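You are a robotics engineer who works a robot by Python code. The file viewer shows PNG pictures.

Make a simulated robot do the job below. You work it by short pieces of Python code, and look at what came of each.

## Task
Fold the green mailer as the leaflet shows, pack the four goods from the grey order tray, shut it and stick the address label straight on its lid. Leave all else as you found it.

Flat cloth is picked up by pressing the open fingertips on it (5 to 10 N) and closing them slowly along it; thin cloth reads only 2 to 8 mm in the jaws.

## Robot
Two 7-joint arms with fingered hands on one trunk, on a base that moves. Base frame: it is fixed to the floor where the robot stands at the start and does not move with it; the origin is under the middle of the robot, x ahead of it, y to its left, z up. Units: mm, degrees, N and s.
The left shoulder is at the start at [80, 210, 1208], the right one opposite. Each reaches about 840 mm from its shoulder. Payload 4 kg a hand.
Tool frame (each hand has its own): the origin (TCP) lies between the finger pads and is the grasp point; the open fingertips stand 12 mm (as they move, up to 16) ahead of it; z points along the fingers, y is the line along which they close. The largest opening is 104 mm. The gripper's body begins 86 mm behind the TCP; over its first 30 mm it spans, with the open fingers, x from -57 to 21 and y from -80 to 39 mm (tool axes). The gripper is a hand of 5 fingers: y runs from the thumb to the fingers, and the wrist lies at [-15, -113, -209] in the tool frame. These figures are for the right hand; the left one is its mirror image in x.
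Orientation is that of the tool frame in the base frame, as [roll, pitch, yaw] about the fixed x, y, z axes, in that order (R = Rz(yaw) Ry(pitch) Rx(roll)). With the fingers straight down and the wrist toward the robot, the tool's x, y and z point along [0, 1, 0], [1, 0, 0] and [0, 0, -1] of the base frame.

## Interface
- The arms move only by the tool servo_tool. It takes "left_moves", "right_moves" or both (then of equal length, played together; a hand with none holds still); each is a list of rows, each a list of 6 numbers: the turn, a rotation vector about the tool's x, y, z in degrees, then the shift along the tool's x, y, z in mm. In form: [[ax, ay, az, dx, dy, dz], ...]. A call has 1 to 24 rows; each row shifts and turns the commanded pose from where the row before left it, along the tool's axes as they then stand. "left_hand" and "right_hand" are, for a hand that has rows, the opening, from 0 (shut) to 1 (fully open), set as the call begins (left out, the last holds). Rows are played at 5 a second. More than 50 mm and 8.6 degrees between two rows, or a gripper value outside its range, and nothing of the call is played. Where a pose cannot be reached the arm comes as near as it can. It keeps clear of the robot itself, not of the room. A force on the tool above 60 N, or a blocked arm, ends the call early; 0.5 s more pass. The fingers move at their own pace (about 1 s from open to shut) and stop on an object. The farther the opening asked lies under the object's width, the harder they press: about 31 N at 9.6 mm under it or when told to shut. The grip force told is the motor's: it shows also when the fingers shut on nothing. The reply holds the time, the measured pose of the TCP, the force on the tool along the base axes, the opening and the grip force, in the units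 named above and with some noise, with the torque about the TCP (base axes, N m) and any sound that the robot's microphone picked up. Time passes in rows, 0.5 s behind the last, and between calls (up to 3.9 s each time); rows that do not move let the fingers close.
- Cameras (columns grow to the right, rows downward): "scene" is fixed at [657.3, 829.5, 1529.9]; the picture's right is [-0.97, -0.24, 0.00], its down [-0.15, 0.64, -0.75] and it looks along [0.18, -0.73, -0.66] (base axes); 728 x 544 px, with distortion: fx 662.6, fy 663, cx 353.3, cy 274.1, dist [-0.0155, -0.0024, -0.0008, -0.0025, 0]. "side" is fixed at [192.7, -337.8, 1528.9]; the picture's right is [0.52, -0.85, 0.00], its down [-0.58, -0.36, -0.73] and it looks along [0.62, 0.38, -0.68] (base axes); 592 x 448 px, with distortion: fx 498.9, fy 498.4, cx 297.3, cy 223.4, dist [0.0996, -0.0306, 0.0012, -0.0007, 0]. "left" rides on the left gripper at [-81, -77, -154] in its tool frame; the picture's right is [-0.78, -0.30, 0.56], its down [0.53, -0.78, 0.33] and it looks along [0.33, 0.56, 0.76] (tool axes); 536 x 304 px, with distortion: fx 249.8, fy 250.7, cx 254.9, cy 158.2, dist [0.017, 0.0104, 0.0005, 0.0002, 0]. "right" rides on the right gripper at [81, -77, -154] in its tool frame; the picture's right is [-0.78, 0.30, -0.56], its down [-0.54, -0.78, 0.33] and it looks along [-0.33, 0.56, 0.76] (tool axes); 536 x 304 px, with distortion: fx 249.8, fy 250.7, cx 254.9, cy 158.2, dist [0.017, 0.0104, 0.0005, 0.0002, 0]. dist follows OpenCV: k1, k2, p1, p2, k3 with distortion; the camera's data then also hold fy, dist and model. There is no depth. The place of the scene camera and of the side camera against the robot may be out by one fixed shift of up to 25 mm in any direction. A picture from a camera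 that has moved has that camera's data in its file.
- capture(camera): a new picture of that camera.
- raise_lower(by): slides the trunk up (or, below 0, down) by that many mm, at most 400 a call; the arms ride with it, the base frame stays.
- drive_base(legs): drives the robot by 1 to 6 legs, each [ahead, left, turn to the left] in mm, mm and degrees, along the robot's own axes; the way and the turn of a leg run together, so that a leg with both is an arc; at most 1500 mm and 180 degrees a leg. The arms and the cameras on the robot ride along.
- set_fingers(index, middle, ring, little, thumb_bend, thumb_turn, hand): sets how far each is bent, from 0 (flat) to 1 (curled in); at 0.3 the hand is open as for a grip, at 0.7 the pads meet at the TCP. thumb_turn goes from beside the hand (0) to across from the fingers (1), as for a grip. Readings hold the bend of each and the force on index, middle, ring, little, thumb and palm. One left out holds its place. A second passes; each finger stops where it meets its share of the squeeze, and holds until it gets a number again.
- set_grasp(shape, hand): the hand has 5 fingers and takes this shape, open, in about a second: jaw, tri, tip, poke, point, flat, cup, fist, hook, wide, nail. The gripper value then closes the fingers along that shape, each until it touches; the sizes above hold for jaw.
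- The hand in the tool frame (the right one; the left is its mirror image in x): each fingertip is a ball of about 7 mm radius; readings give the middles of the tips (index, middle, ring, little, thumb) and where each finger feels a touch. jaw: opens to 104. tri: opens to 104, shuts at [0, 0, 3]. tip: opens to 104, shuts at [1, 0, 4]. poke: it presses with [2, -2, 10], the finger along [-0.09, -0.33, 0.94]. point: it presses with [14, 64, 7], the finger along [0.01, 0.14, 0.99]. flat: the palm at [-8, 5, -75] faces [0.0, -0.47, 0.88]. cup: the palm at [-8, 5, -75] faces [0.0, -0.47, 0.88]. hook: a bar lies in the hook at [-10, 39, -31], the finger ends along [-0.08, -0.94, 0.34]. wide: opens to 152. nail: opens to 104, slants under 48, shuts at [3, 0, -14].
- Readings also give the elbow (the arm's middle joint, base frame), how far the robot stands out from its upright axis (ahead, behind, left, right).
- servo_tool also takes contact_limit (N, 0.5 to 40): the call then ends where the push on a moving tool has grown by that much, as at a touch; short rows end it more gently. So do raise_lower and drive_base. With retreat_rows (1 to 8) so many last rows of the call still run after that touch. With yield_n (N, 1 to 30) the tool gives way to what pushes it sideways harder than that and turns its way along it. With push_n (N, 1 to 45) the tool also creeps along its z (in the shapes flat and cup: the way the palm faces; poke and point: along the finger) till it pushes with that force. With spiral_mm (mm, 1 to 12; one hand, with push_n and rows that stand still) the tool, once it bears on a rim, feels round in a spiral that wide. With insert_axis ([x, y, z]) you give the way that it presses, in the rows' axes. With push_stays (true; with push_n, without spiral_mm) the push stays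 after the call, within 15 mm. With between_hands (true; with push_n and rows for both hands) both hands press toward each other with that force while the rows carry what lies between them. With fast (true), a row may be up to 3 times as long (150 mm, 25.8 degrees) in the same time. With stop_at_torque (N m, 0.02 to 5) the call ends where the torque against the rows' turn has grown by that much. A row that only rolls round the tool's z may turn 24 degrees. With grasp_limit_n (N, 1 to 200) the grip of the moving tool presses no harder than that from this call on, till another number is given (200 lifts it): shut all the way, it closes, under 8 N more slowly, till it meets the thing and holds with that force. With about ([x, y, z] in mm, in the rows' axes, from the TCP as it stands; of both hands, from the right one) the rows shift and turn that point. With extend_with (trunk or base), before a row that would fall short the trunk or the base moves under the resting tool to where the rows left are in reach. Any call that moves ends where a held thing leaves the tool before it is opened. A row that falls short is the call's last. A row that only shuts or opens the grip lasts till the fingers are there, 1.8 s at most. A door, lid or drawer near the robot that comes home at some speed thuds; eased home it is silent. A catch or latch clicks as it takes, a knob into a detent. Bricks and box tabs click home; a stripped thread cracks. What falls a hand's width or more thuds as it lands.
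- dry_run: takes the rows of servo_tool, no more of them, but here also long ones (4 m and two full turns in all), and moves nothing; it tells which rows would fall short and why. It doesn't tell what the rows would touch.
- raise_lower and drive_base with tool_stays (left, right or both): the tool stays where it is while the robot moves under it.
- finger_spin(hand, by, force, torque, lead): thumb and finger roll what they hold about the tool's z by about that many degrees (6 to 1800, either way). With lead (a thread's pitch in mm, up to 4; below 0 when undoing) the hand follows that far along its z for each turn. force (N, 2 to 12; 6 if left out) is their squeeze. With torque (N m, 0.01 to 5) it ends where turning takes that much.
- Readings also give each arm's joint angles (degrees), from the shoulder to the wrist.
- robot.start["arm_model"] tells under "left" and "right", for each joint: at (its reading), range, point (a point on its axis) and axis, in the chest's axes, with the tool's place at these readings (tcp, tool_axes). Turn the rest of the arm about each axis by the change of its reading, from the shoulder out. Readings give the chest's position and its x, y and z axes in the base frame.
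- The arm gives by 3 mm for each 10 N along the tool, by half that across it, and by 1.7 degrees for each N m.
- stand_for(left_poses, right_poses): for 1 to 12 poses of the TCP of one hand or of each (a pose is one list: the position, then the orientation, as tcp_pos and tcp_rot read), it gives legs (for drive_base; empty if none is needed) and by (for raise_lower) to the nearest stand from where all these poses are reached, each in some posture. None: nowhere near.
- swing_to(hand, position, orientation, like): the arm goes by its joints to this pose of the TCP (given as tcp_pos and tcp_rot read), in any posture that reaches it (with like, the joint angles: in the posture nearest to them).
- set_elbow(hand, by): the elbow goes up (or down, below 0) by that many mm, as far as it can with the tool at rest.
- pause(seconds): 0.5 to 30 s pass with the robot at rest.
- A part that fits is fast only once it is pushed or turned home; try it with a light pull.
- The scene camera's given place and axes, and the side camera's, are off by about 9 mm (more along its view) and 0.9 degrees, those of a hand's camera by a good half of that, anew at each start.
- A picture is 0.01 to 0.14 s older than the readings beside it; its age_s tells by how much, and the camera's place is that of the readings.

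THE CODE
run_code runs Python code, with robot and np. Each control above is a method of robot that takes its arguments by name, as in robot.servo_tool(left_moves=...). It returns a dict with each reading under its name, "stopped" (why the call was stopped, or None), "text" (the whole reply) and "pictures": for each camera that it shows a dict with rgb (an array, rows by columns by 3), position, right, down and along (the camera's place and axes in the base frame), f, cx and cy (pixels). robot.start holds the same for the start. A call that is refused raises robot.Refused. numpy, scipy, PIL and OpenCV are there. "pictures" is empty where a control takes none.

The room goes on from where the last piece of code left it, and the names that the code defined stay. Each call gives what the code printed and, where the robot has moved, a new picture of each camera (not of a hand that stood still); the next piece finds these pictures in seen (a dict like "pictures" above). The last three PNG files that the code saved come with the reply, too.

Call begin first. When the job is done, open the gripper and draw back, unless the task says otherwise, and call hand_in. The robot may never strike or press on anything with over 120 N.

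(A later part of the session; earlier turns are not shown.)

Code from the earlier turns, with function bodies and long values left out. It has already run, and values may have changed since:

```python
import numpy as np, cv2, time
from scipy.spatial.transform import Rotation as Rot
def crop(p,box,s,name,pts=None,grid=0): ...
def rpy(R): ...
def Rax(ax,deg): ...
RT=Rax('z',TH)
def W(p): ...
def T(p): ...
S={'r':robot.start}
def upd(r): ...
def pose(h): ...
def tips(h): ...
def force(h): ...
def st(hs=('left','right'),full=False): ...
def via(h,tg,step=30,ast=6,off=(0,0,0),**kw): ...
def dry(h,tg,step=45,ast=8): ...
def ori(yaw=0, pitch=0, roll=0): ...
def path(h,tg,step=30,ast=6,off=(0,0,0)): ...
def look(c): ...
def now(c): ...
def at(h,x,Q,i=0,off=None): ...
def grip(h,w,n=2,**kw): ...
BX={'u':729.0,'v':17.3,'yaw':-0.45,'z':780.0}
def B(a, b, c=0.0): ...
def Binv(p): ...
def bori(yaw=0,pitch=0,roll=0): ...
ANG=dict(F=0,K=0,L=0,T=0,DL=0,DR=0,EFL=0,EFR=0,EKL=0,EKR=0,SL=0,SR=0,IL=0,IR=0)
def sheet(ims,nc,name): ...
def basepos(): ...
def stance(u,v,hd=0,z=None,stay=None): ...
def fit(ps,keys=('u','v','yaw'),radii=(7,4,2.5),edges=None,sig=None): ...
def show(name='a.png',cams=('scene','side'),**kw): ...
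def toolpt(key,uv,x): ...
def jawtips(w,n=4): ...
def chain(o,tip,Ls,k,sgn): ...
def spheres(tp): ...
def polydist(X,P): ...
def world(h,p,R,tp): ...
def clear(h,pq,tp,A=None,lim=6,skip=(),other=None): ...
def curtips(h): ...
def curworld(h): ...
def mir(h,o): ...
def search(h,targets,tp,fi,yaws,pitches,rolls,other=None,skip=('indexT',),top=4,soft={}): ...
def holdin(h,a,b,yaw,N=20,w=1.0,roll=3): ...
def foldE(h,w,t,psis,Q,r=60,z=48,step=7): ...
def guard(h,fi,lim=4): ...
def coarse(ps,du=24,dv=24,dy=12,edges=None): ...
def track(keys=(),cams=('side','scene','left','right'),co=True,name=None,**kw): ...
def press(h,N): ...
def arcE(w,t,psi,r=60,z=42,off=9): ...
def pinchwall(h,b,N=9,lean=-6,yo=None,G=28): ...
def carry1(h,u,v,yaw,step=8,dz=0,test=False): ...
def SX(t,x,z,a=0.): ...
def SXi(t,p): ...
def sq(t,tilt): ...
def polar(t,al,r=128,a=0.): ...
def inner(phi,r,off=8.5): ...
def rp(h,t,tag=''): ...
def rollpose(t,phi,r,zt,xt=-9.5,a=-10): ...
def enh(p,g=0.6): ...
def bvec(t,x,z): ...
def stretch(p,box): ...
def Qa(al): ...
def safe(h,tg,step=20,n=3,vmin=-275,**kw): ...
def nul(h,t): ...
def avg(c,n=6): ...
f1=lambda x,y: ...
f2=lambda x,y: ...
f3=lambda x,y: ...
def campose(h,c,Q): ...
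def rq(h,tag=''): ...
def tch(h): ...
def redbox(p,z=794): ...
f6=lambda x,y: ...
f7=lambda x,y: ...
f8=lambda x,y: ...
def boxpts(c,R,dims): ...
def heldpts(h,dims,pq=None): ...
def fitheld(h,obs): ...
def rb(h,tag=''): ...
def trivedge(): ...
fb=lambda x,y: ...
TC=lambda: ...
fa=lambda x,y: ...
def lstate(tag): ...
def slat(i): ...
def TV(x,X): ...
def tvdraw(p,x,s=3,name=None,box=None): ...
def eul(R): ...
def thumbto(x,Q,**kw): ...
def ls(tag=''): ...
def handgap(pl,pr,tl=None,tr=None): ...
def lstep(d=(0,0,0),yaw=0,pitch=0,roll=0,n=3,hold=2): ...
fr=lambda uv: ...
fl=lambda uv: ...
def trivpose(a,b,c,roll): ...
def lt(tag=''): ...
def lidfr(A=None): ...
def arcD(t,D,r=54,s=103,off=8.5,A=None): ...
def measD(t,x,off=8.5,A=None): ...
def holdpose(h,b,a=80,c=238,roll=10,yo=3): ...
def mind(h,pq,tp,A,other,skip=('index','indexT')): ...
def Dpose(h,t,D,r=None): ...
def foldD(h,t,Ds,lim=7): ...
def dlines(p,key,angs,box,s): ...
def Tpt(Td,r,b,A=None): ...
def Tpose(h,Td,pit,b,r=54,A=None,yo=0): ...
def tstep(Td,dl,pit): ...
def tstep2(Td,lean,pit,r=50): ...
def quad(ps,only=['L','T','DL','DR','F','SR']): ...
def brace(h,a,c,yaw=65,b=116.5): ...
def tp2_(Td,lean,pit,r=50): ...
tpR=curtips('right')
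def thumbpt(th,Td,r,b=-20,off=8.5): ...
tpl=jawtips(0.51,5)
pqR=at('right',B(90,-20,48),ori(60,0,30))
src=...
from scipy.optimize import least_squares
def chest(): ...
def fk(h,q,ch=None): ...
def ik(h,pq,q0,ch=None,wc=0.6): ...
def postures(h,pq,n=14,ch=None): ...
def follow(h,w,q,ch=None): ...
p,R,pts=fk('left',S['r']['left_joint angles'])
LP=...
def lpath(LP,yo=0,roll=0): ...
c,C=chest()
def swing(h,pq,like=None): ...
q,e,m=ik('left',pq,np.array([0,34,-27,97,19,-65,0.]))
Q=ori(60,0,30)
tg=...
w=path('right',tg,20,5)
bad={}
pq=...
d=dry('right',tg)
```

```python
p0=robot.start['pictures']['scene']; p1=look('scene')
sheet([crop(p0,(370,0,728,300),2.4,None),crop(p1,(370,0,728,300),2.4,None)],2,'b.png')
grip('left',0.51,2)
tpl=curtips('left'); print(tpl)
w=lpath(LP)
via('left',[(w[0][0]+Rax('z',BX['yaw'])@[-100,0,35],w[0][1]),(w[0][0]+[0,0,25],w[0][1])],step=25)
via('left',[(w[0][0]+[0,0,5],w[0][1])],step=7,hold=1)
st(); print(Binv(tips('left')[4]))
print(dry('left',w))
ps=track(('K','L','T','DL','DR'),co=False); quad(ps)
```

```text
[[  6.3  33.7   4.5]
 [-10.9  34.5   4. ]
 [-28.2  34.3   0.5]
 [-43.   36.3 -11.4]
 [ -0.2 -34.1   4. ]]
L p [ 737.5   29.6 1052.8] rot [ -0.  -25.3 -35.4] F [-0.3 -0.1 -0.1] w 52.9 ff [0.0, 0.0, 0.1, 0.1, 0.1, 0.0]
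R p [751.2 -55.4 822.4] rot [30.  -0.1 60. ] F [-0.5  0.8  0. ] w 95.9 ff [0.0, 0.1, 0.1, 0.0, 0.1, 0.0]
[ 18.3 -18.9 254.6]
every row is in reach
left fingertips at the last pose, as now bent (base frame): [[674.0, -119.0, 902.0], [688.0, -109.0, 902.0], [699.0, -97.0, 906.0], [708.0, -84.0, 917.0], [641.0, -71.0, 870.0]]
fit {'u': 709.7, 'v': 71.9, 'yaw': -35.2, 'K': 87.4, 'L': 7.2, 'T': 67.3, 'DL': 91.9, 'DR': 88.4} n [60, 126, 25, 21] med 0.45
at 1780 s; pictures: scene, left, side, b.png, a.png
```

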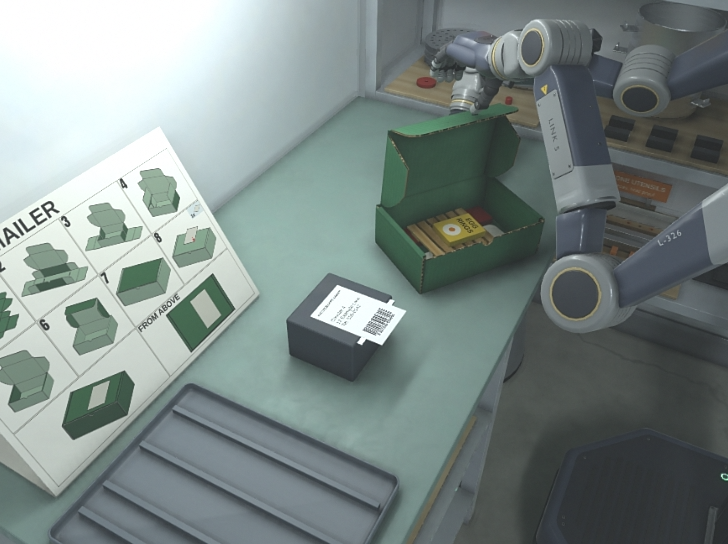

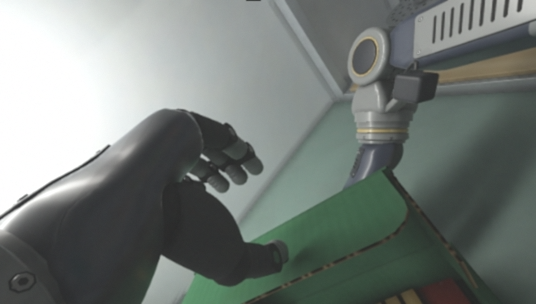

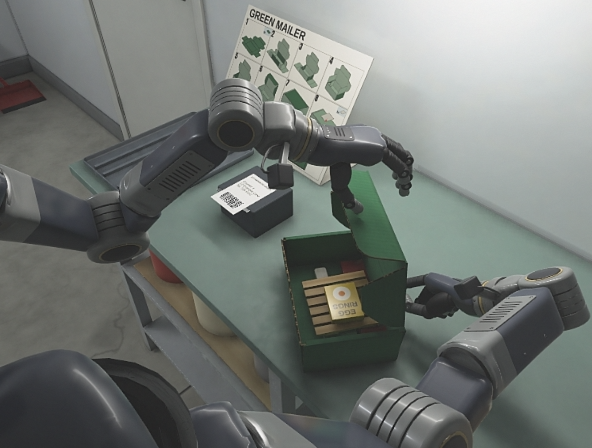

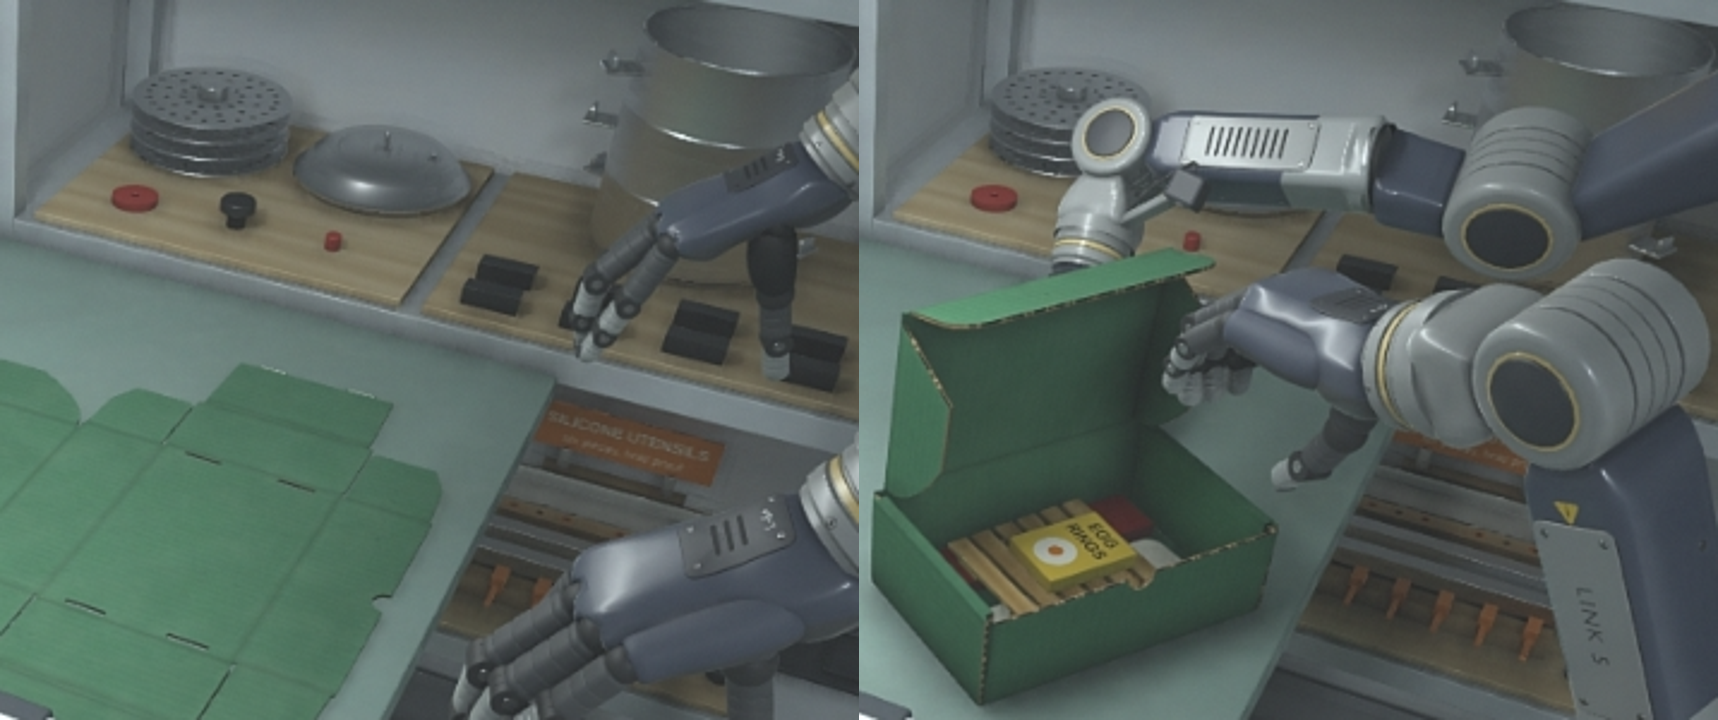

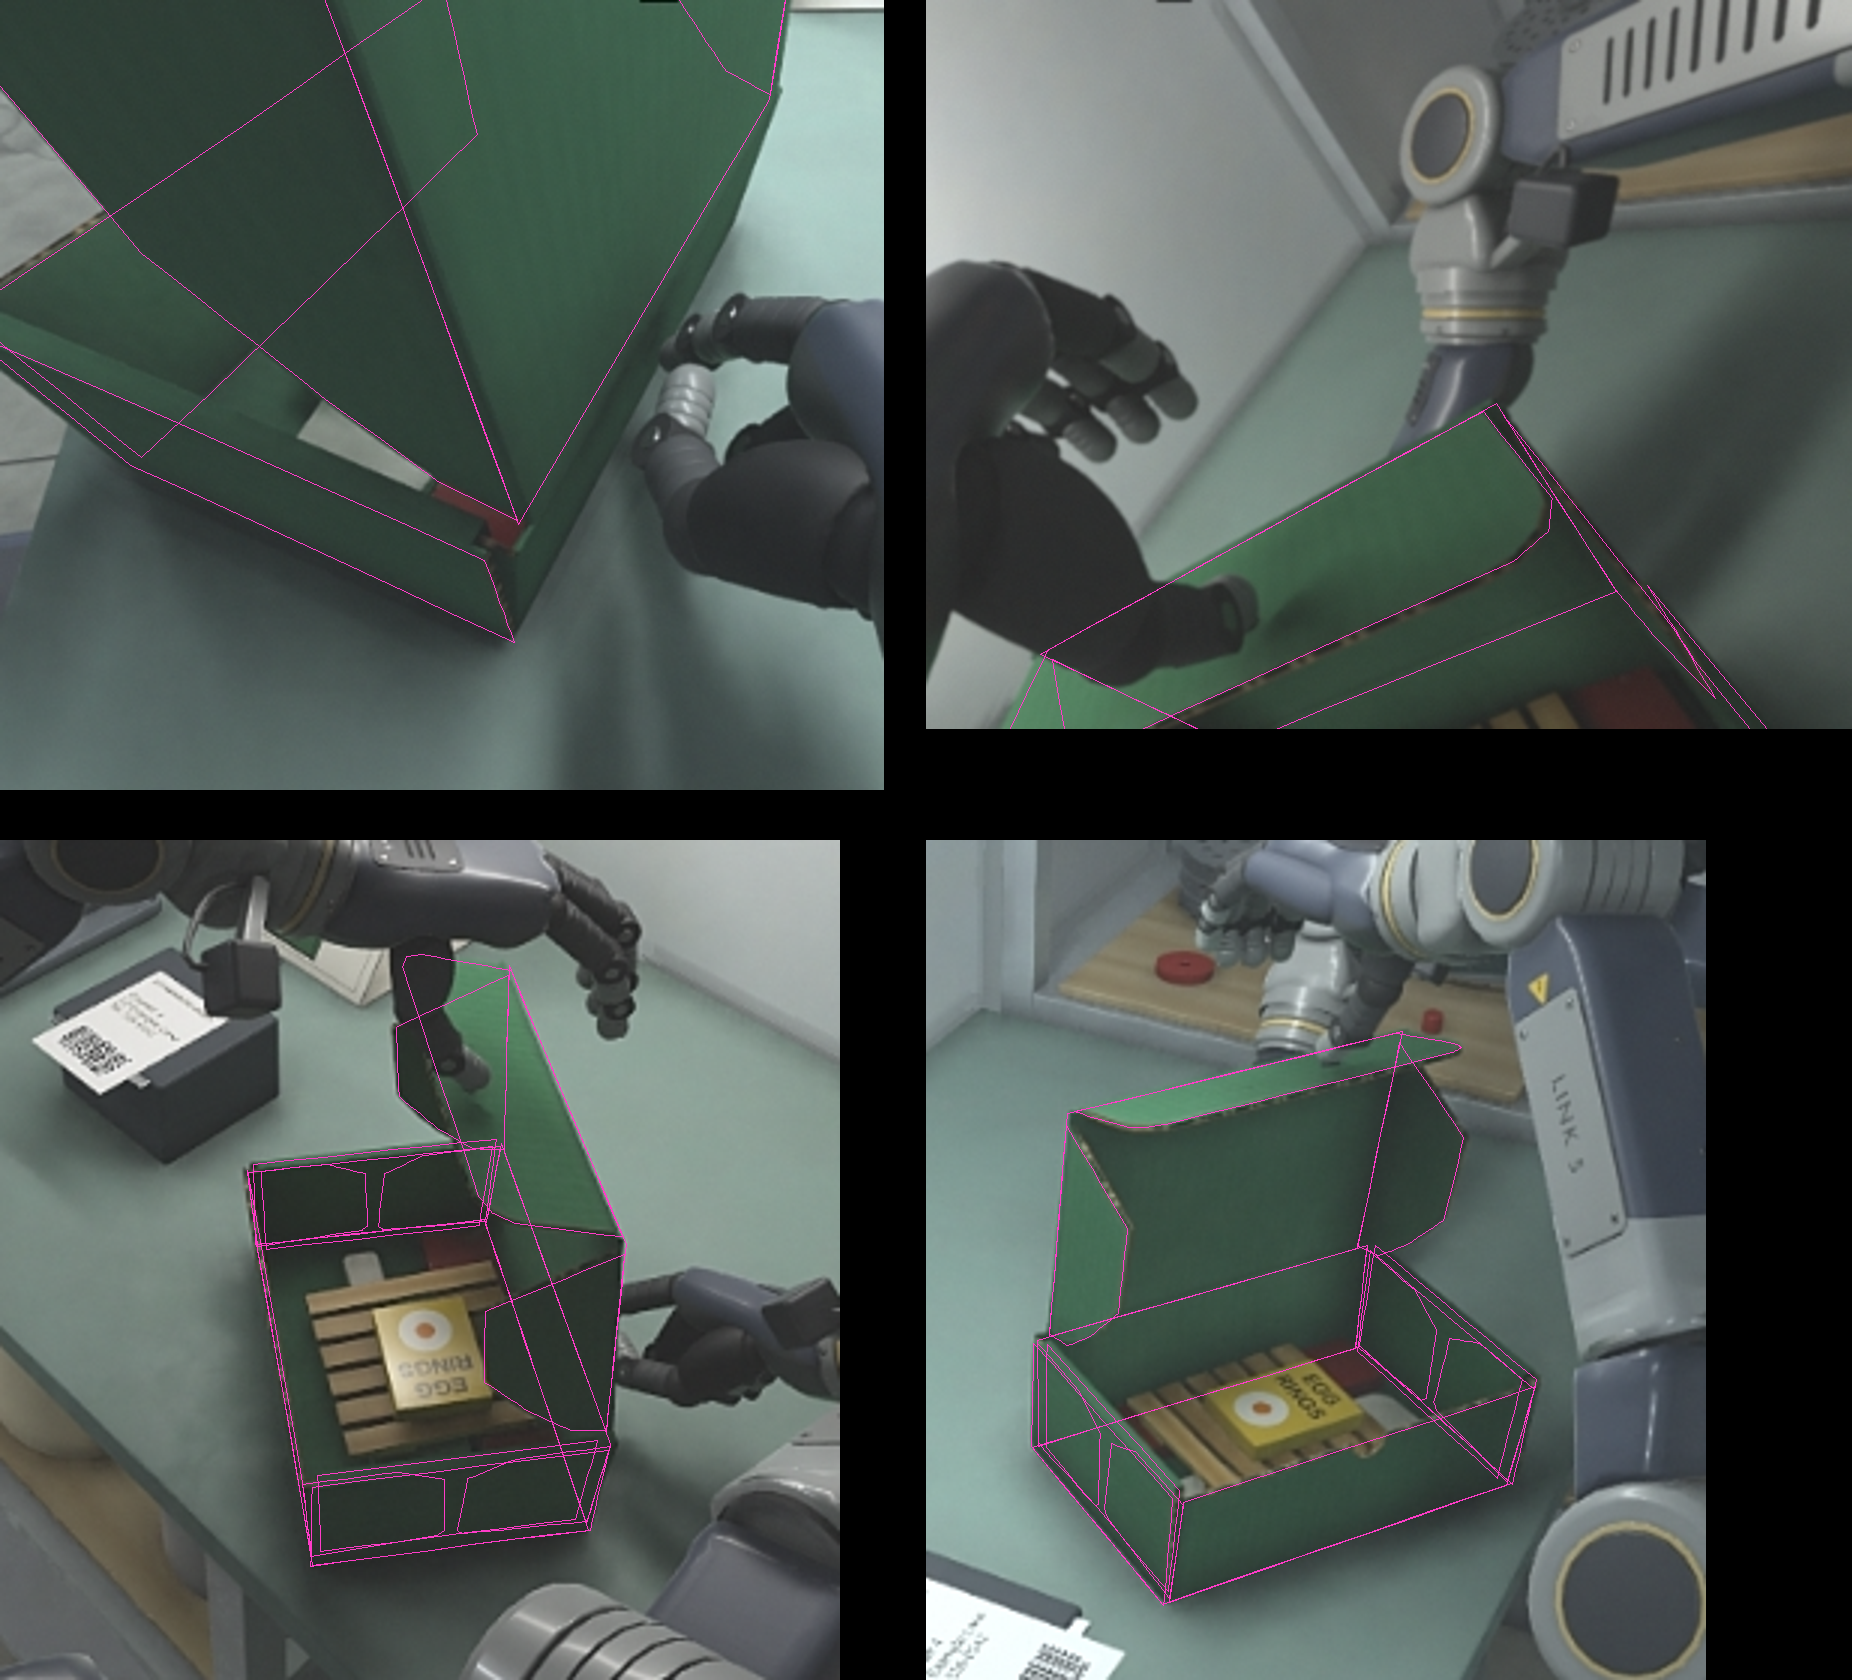

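```python
LP=[(85,67,54,-25),(82,72,53,-25),(75,77,52,-25),(67,80,51,-25),(58,83,49.5,-25),(45,86,47.5,-25),(38,90,46,-25),(32,96,44.5,-25),(27,102,43.5,-27),(21,102,43,-32)]
w=lpath(LP)
for (th,Td,r,pit),pq in zip(LP,w):
    print(th,clear('left',pq,tpl,A=thumbpt(th,Td,r)[1],lim=6))
def lrep(tag=''):
    print(tag,'thumb',Binv(tips('left')[4]),'F',force('left')@Rax('z',BX['yaw']),S['r']['left_finger forces'],'| R',force('right')@Rax('z',BX['yaw']),S['r']['right_finger forces'][0])
for i in range(5):
    via('left',[w[i]],step=5,hold=1); lrep(LP[i][0]); guard('left',4,9)
ANG.update(L=180-58-ANG['K'],T=83)
ps=track(('L','T','DL','DR'),co=False); quad(ps)
```

```text
85 {'thumb-T': 3, 'thumbT-T': 0}
82 {'thumb-T': 4, 'thumbT-T': 0}
75 {'thumb-T': 6, 'thumbT-T': 0}
67 {'thumbT-T': 0}
58 {'thumbT-T': 0}
45 {'thumbT-T': 0}
38 {'indexT-L': 6, 'thumbT-T': 0}
32 {'indexT-L': 3, 'middleT-L': 4, 'ringT-L': 6, 'thumbT-T': 0}
27 {'indexT-L': 2, 'middleT-L': 3, 'ringT-L': 5, 'thumb-T': 5, 'thumbT-T': 0}
21 {'indexT-L': 2, 'middleT-L': 2, 'ringT-L': 4, 'thumb-T': 5, 'thumbT-T': 0}
85 thumb [ 18.7 -20.8 248. ] F [ 1.1  0.7 -0.3] [0.0, 0.0, 0.0, 0.1, 0.1, 0.0] | R [0.9 0.7 0.3] 0.1
82 thumb [  6.8 -18.9 239.2] F [-0.3 -0.3  1. ] [0.0, 0.0, 0.1, 0.0, 0.7, 0.1] | R [ 0.4 -0.3 -0.2] 0.0
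75 thumb [ -9.5 -20.3 227.3] F [-0.4  0.5  1.3] [0.0, 0.0, 0.1, 0.0, 1.0, 0.0] | R [-0.  -0.4 -0.3] 0.0
67 thumb [-30.6 -19.6 208.4] F [ 0.5 -0.3  1.7] [0.0, 0.1, 0.0, 0.0, 1.1, 0.0] | R [ 0.  -0.3  0.4] 0.0
58 thumb [-46.9 -19.3 188.3] F [-0.3 -0.   1. ] [0.0, 0.0, 0.0, 0.0, 1.8, 0.1] | R [ 0.   0.4 -0.2] 0.1
fit {'u': 709.0, 'v': 71.5, 'yaw': -35.2, 'L': 35.3, 'T': 80.5, 'DL': 90.7, 'DR': 98.6} n [25, 122, 28, 12] med 0.32
at 1786 s; pictures: scene, left, side, a.png
```

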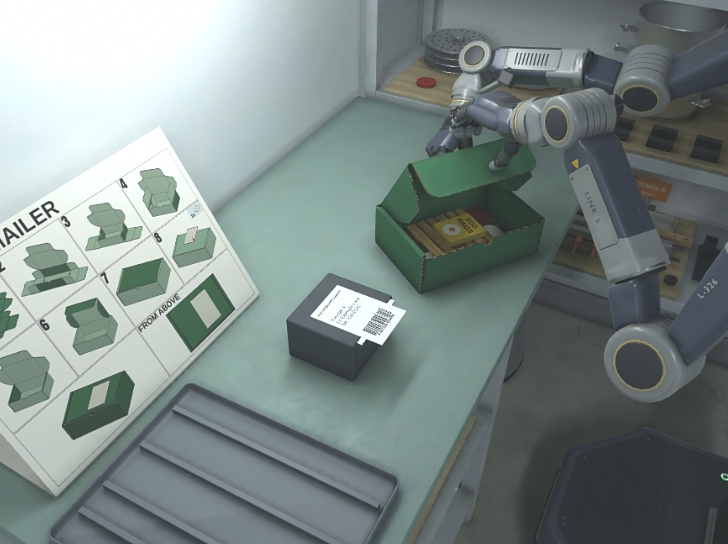

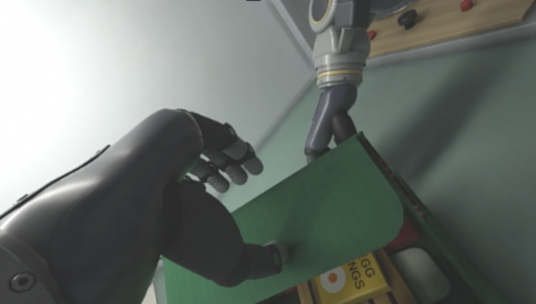

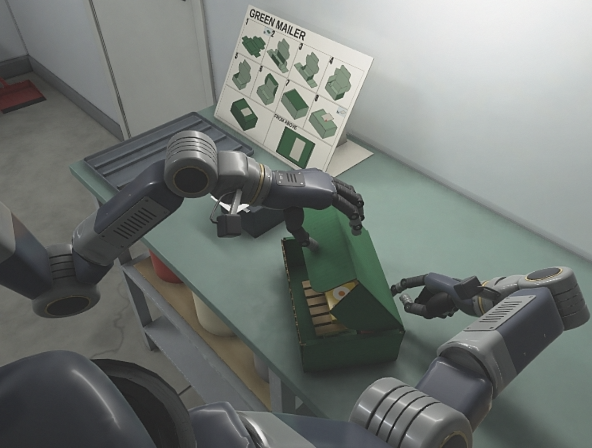

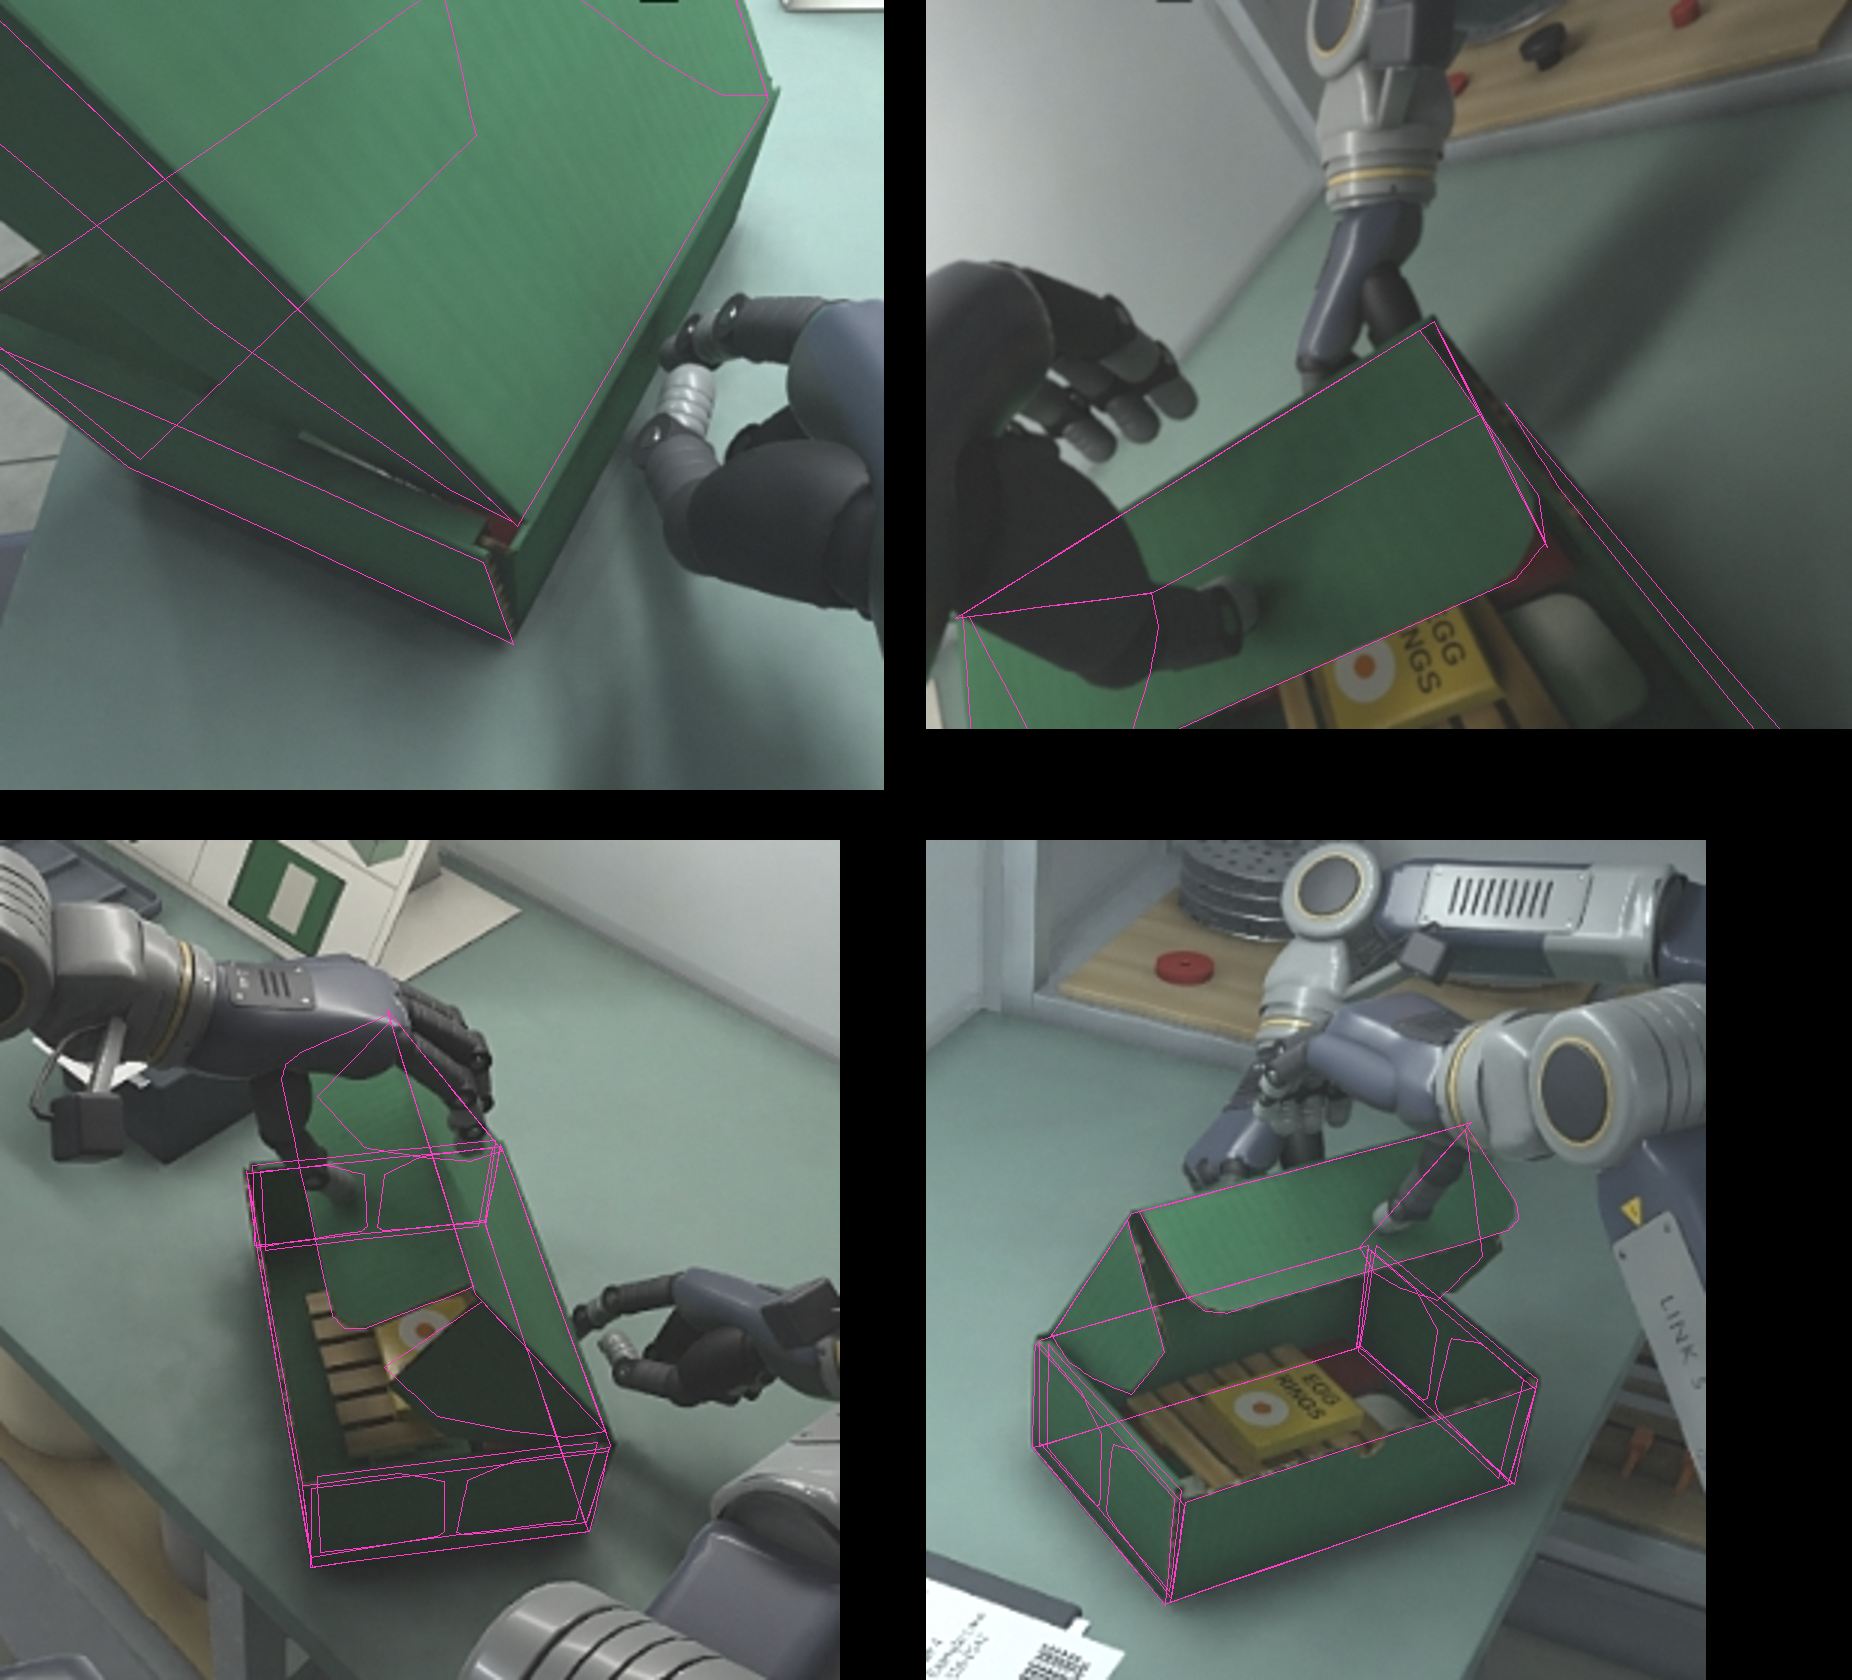

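```python
ANG['DR']=88
for t in (0.33,0.66,1):
    via('left',[(w[4][0]*(1-t)+w[5][0]*t,w[5][1])],step=4,hold=1); lrep(t); guard('left',4,6)
ANG.update(L=180-45-ANG['K'],T=85)
ps=track(('L','T'),co=False)
sheet([crop(ps[3],(0,0,340,304),2.6,None),crop(ps[2],(150,0,536,304),2.4,None),crop(ps[0],(260,210,440,390),4.6,None),crop(ps[1],(360,110,560,310),4.2,None)],2,'a.png')
```

```text
0.33 thumb [-55.3 -20.1 177.8] F [-1.  -0.4  2.5] [0.0, 0.1, 0.0, 0.0, 1.4, 0.0] | R [ 0.4  0.7 -0.2] 0.0
0.66 thumb [-58.4 -20.8 166.8] F [-1.3  0.5  1.8] [0.1, 0.0, 0.0, 0.0, 2.1, 0.1] | R [-0.2  0.1  0.1] 0.0
1 thumb [-68.2 -18.6 156.6] F [-1.3  0.4  1.3] [0.1, 0.0, 0.1, 0.0, 1.4, 0.0] | R [-0.4  0.6  0. ] 0.0
fit {'u': 708.7, 'v': 72.0, 'yaw': -35.2, 'L': 45.4, 'T': 85.6} n [28, 127, 40, 13] med 0.32
at 1789 s; pictures: scene, left, side, a.png
```

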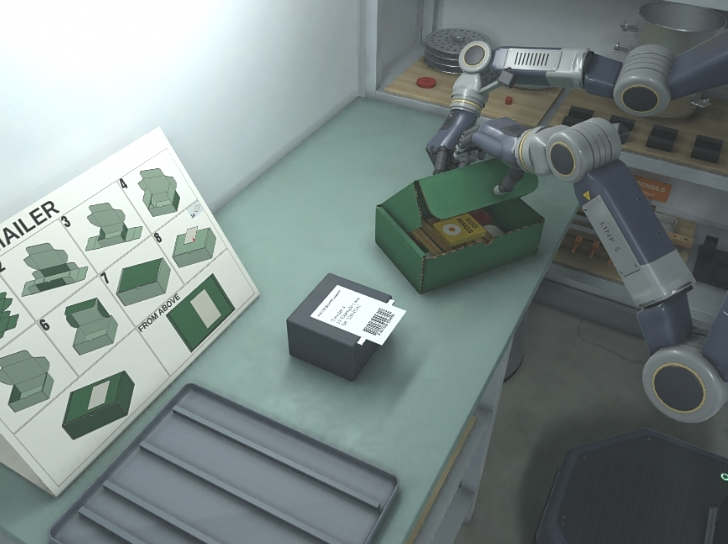

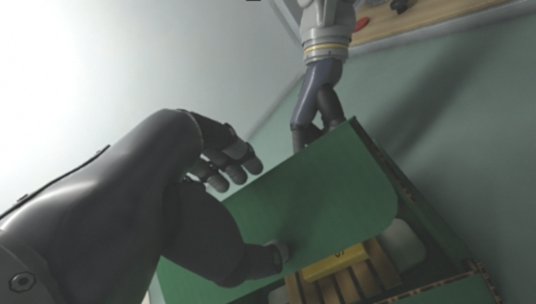

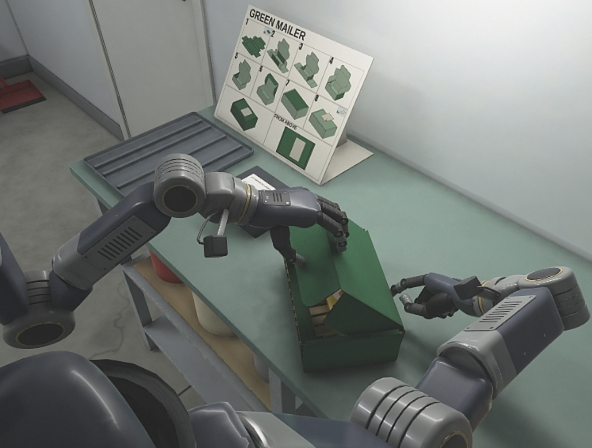

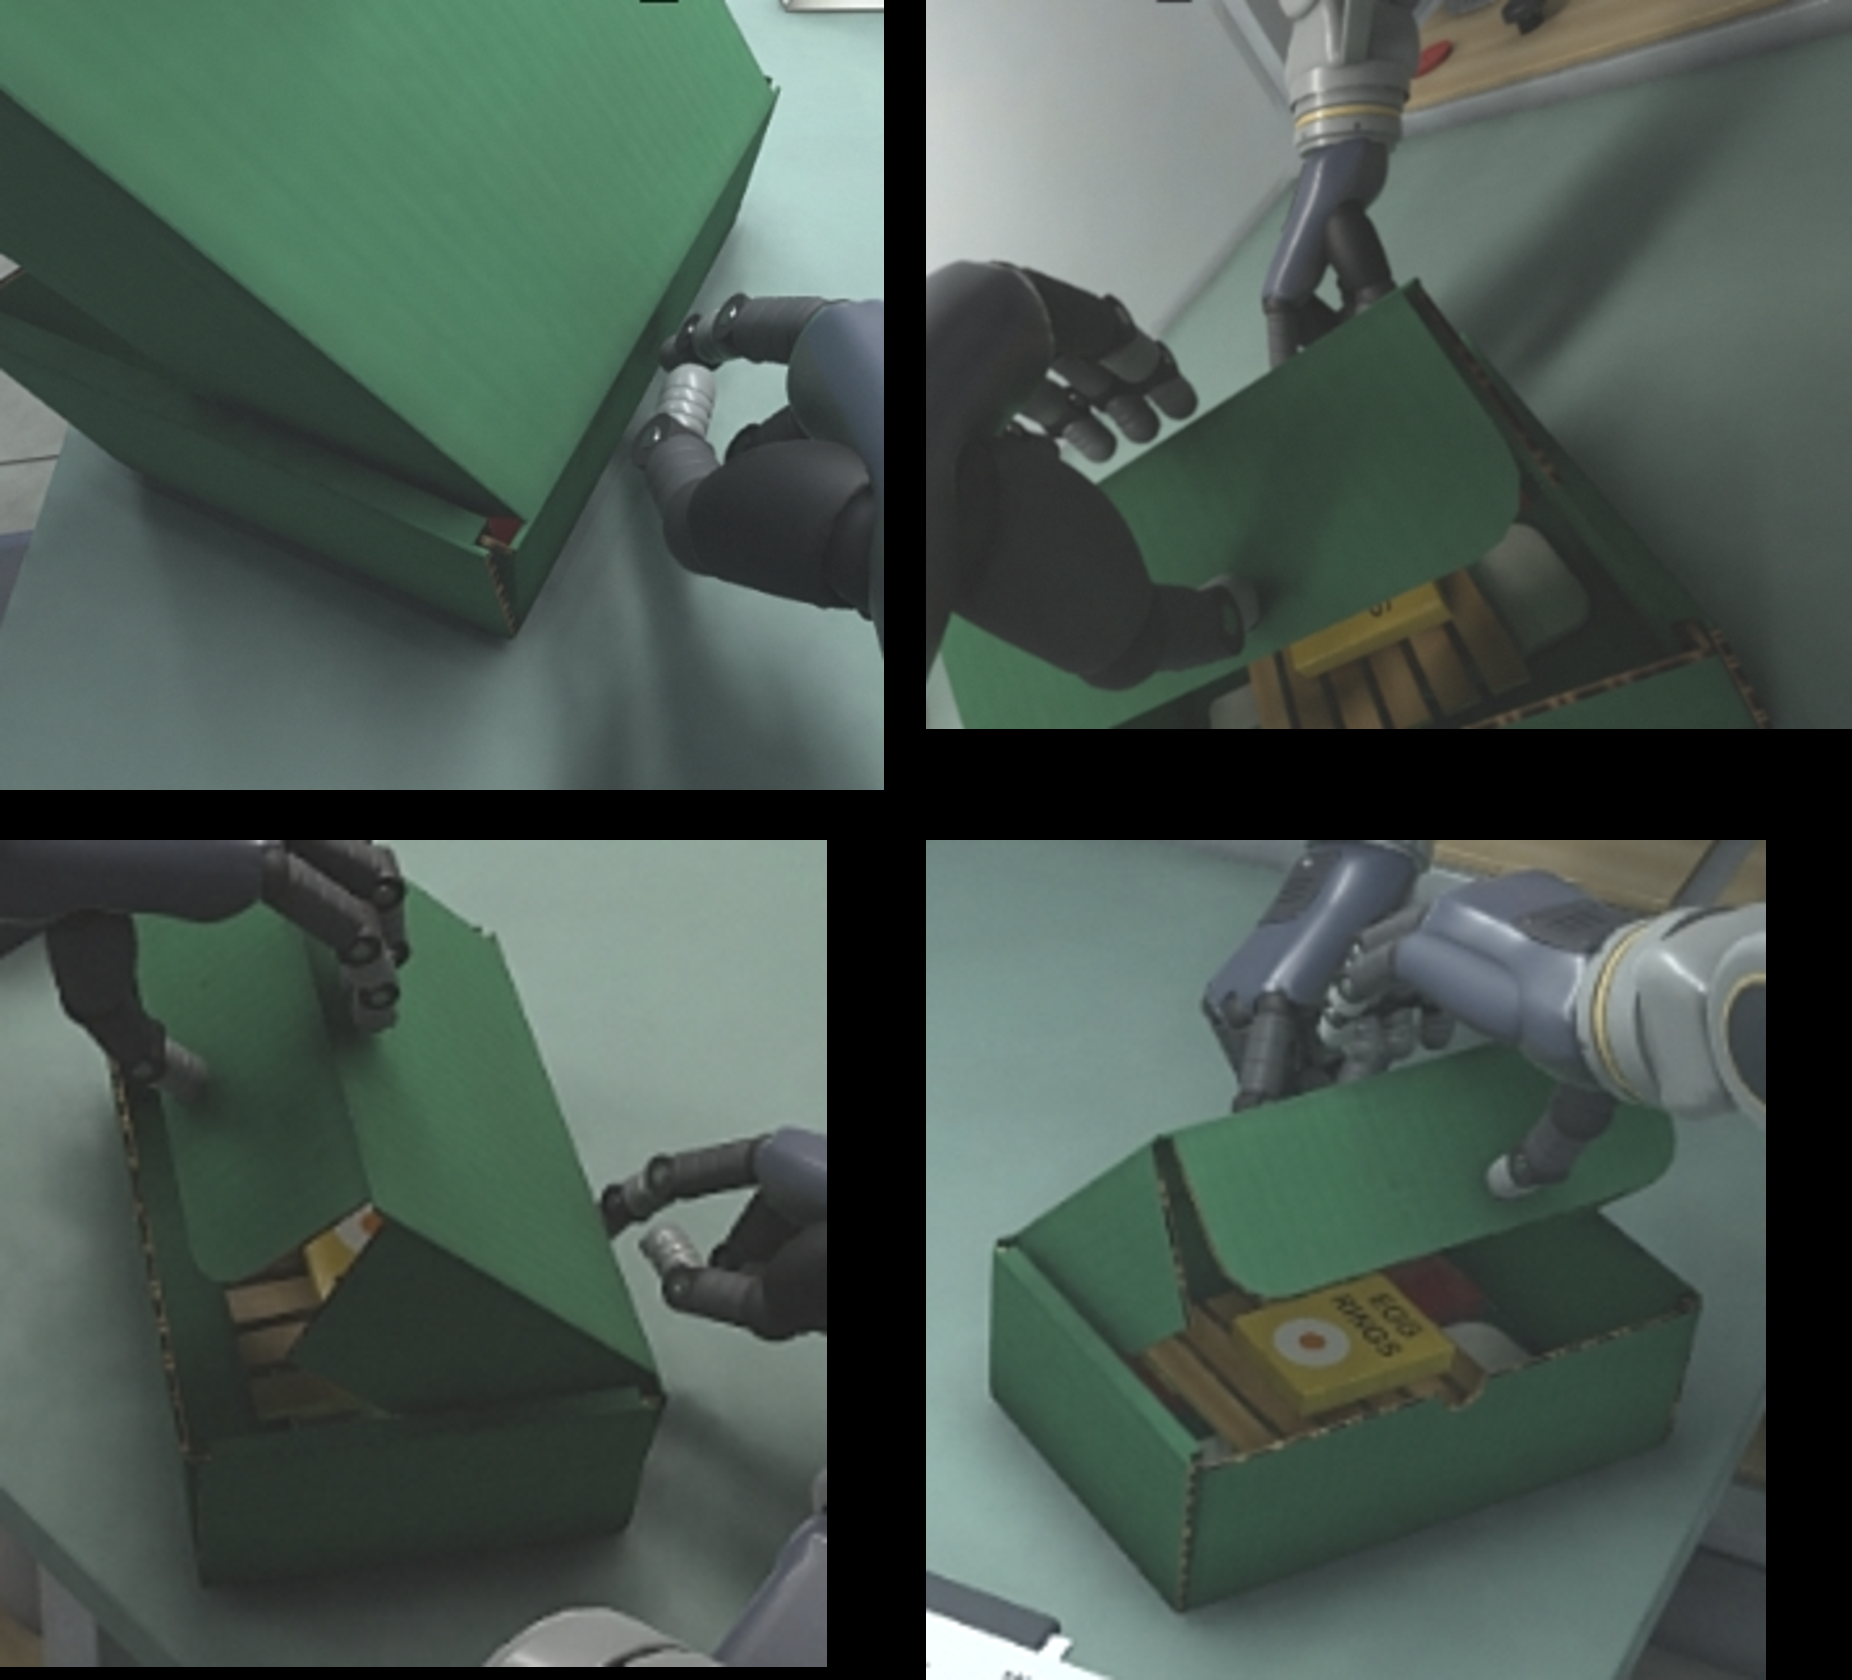

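```python
def thumbrel():
    o,d2,n2=lidfr(); a3=np.radians(ANG['K']+ANG['L']+ANG['T']); d3=np.array([np.cos(a3),0,np.sin(a3)]); n3=np.array([-np.sin(a3),0,np.cos(a3)])
    q=Binv(tips('left')[4])-o-149*d2; f=Binv(tips('left')[1])-o
    print('theta',round(180-ANG['K']-ANG['L'],1),'T',round(ANG['T'],1),'thumb r,off',round(q@d3,1),round(-q@n3,1),'finger s,off',round(f@d2,1),round(-f@n2,1),'edge',o+149*d2+69.5*d3)
thumbrel()
LP2=[(42,88,52,-25),(38,92,51,-25),(35,95,50.5,-25),(32,98,50,-26)]
w2=lpath(LP2)
for l,pq in zip(LP2,w2):
    via('left',[pq],step=4,hold=1); lrep(l[0]); guard('left',4,8)
ANG.update(L=180-33-ANG['K'],T=97)
ps=track(('L','T'),co=False); thumbrel(); quad(ps)
```

```text
theta 47.2 T 85.6 thumb r,off 53.5 7.9 finger s,off 138.6 13.0 edge [-75.3   0.  140.5]
42 thumb [-73.3 -18.4 142.5] F [-0.9 -0.   1.2] [0.1, 0.1, 0.0, 0.1, 1.5, 0.1] | R [-0.2 -0.7  0.1] 0.1
38 thumb [-76.2 -19.8 130.9] F [-1.4  0.5  1.6] [0.2, 0.0, 0.1, 0.0, 2.4, 0.0] | R [-0.1 -0.6  0.9] 0.0
35 thumb [-75.6 -19.1 120.3] F [-1.9  0.8  1.8] [0.9, 0.7, 0.0, 0.1, 2.0, 0.0] | R [ 0.4 -0.2 -0.3] 0.0
32 thumb [-75.9 -20.5 112.8] F [-2.7  1.1  2.3] [1.3, 1.1, 0.0, 0.0, 2.6, 0.0] | R [ 0.9 -0.1 -0.2] 1.0
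fit {'u': 711.2, 'v': 69.3, 'yaw': -34.7, 'L': 61.5, 'T': 88.0} n [23, 105, 39, 12] med 0.31
theta 31.1 T 88.0 thumb r,off 50.0 6.3 finger s,off 119.8 7.6 edge [-85.1   0.   93.1]
at 1794 s; pictures: scene, left, side, a.png
```

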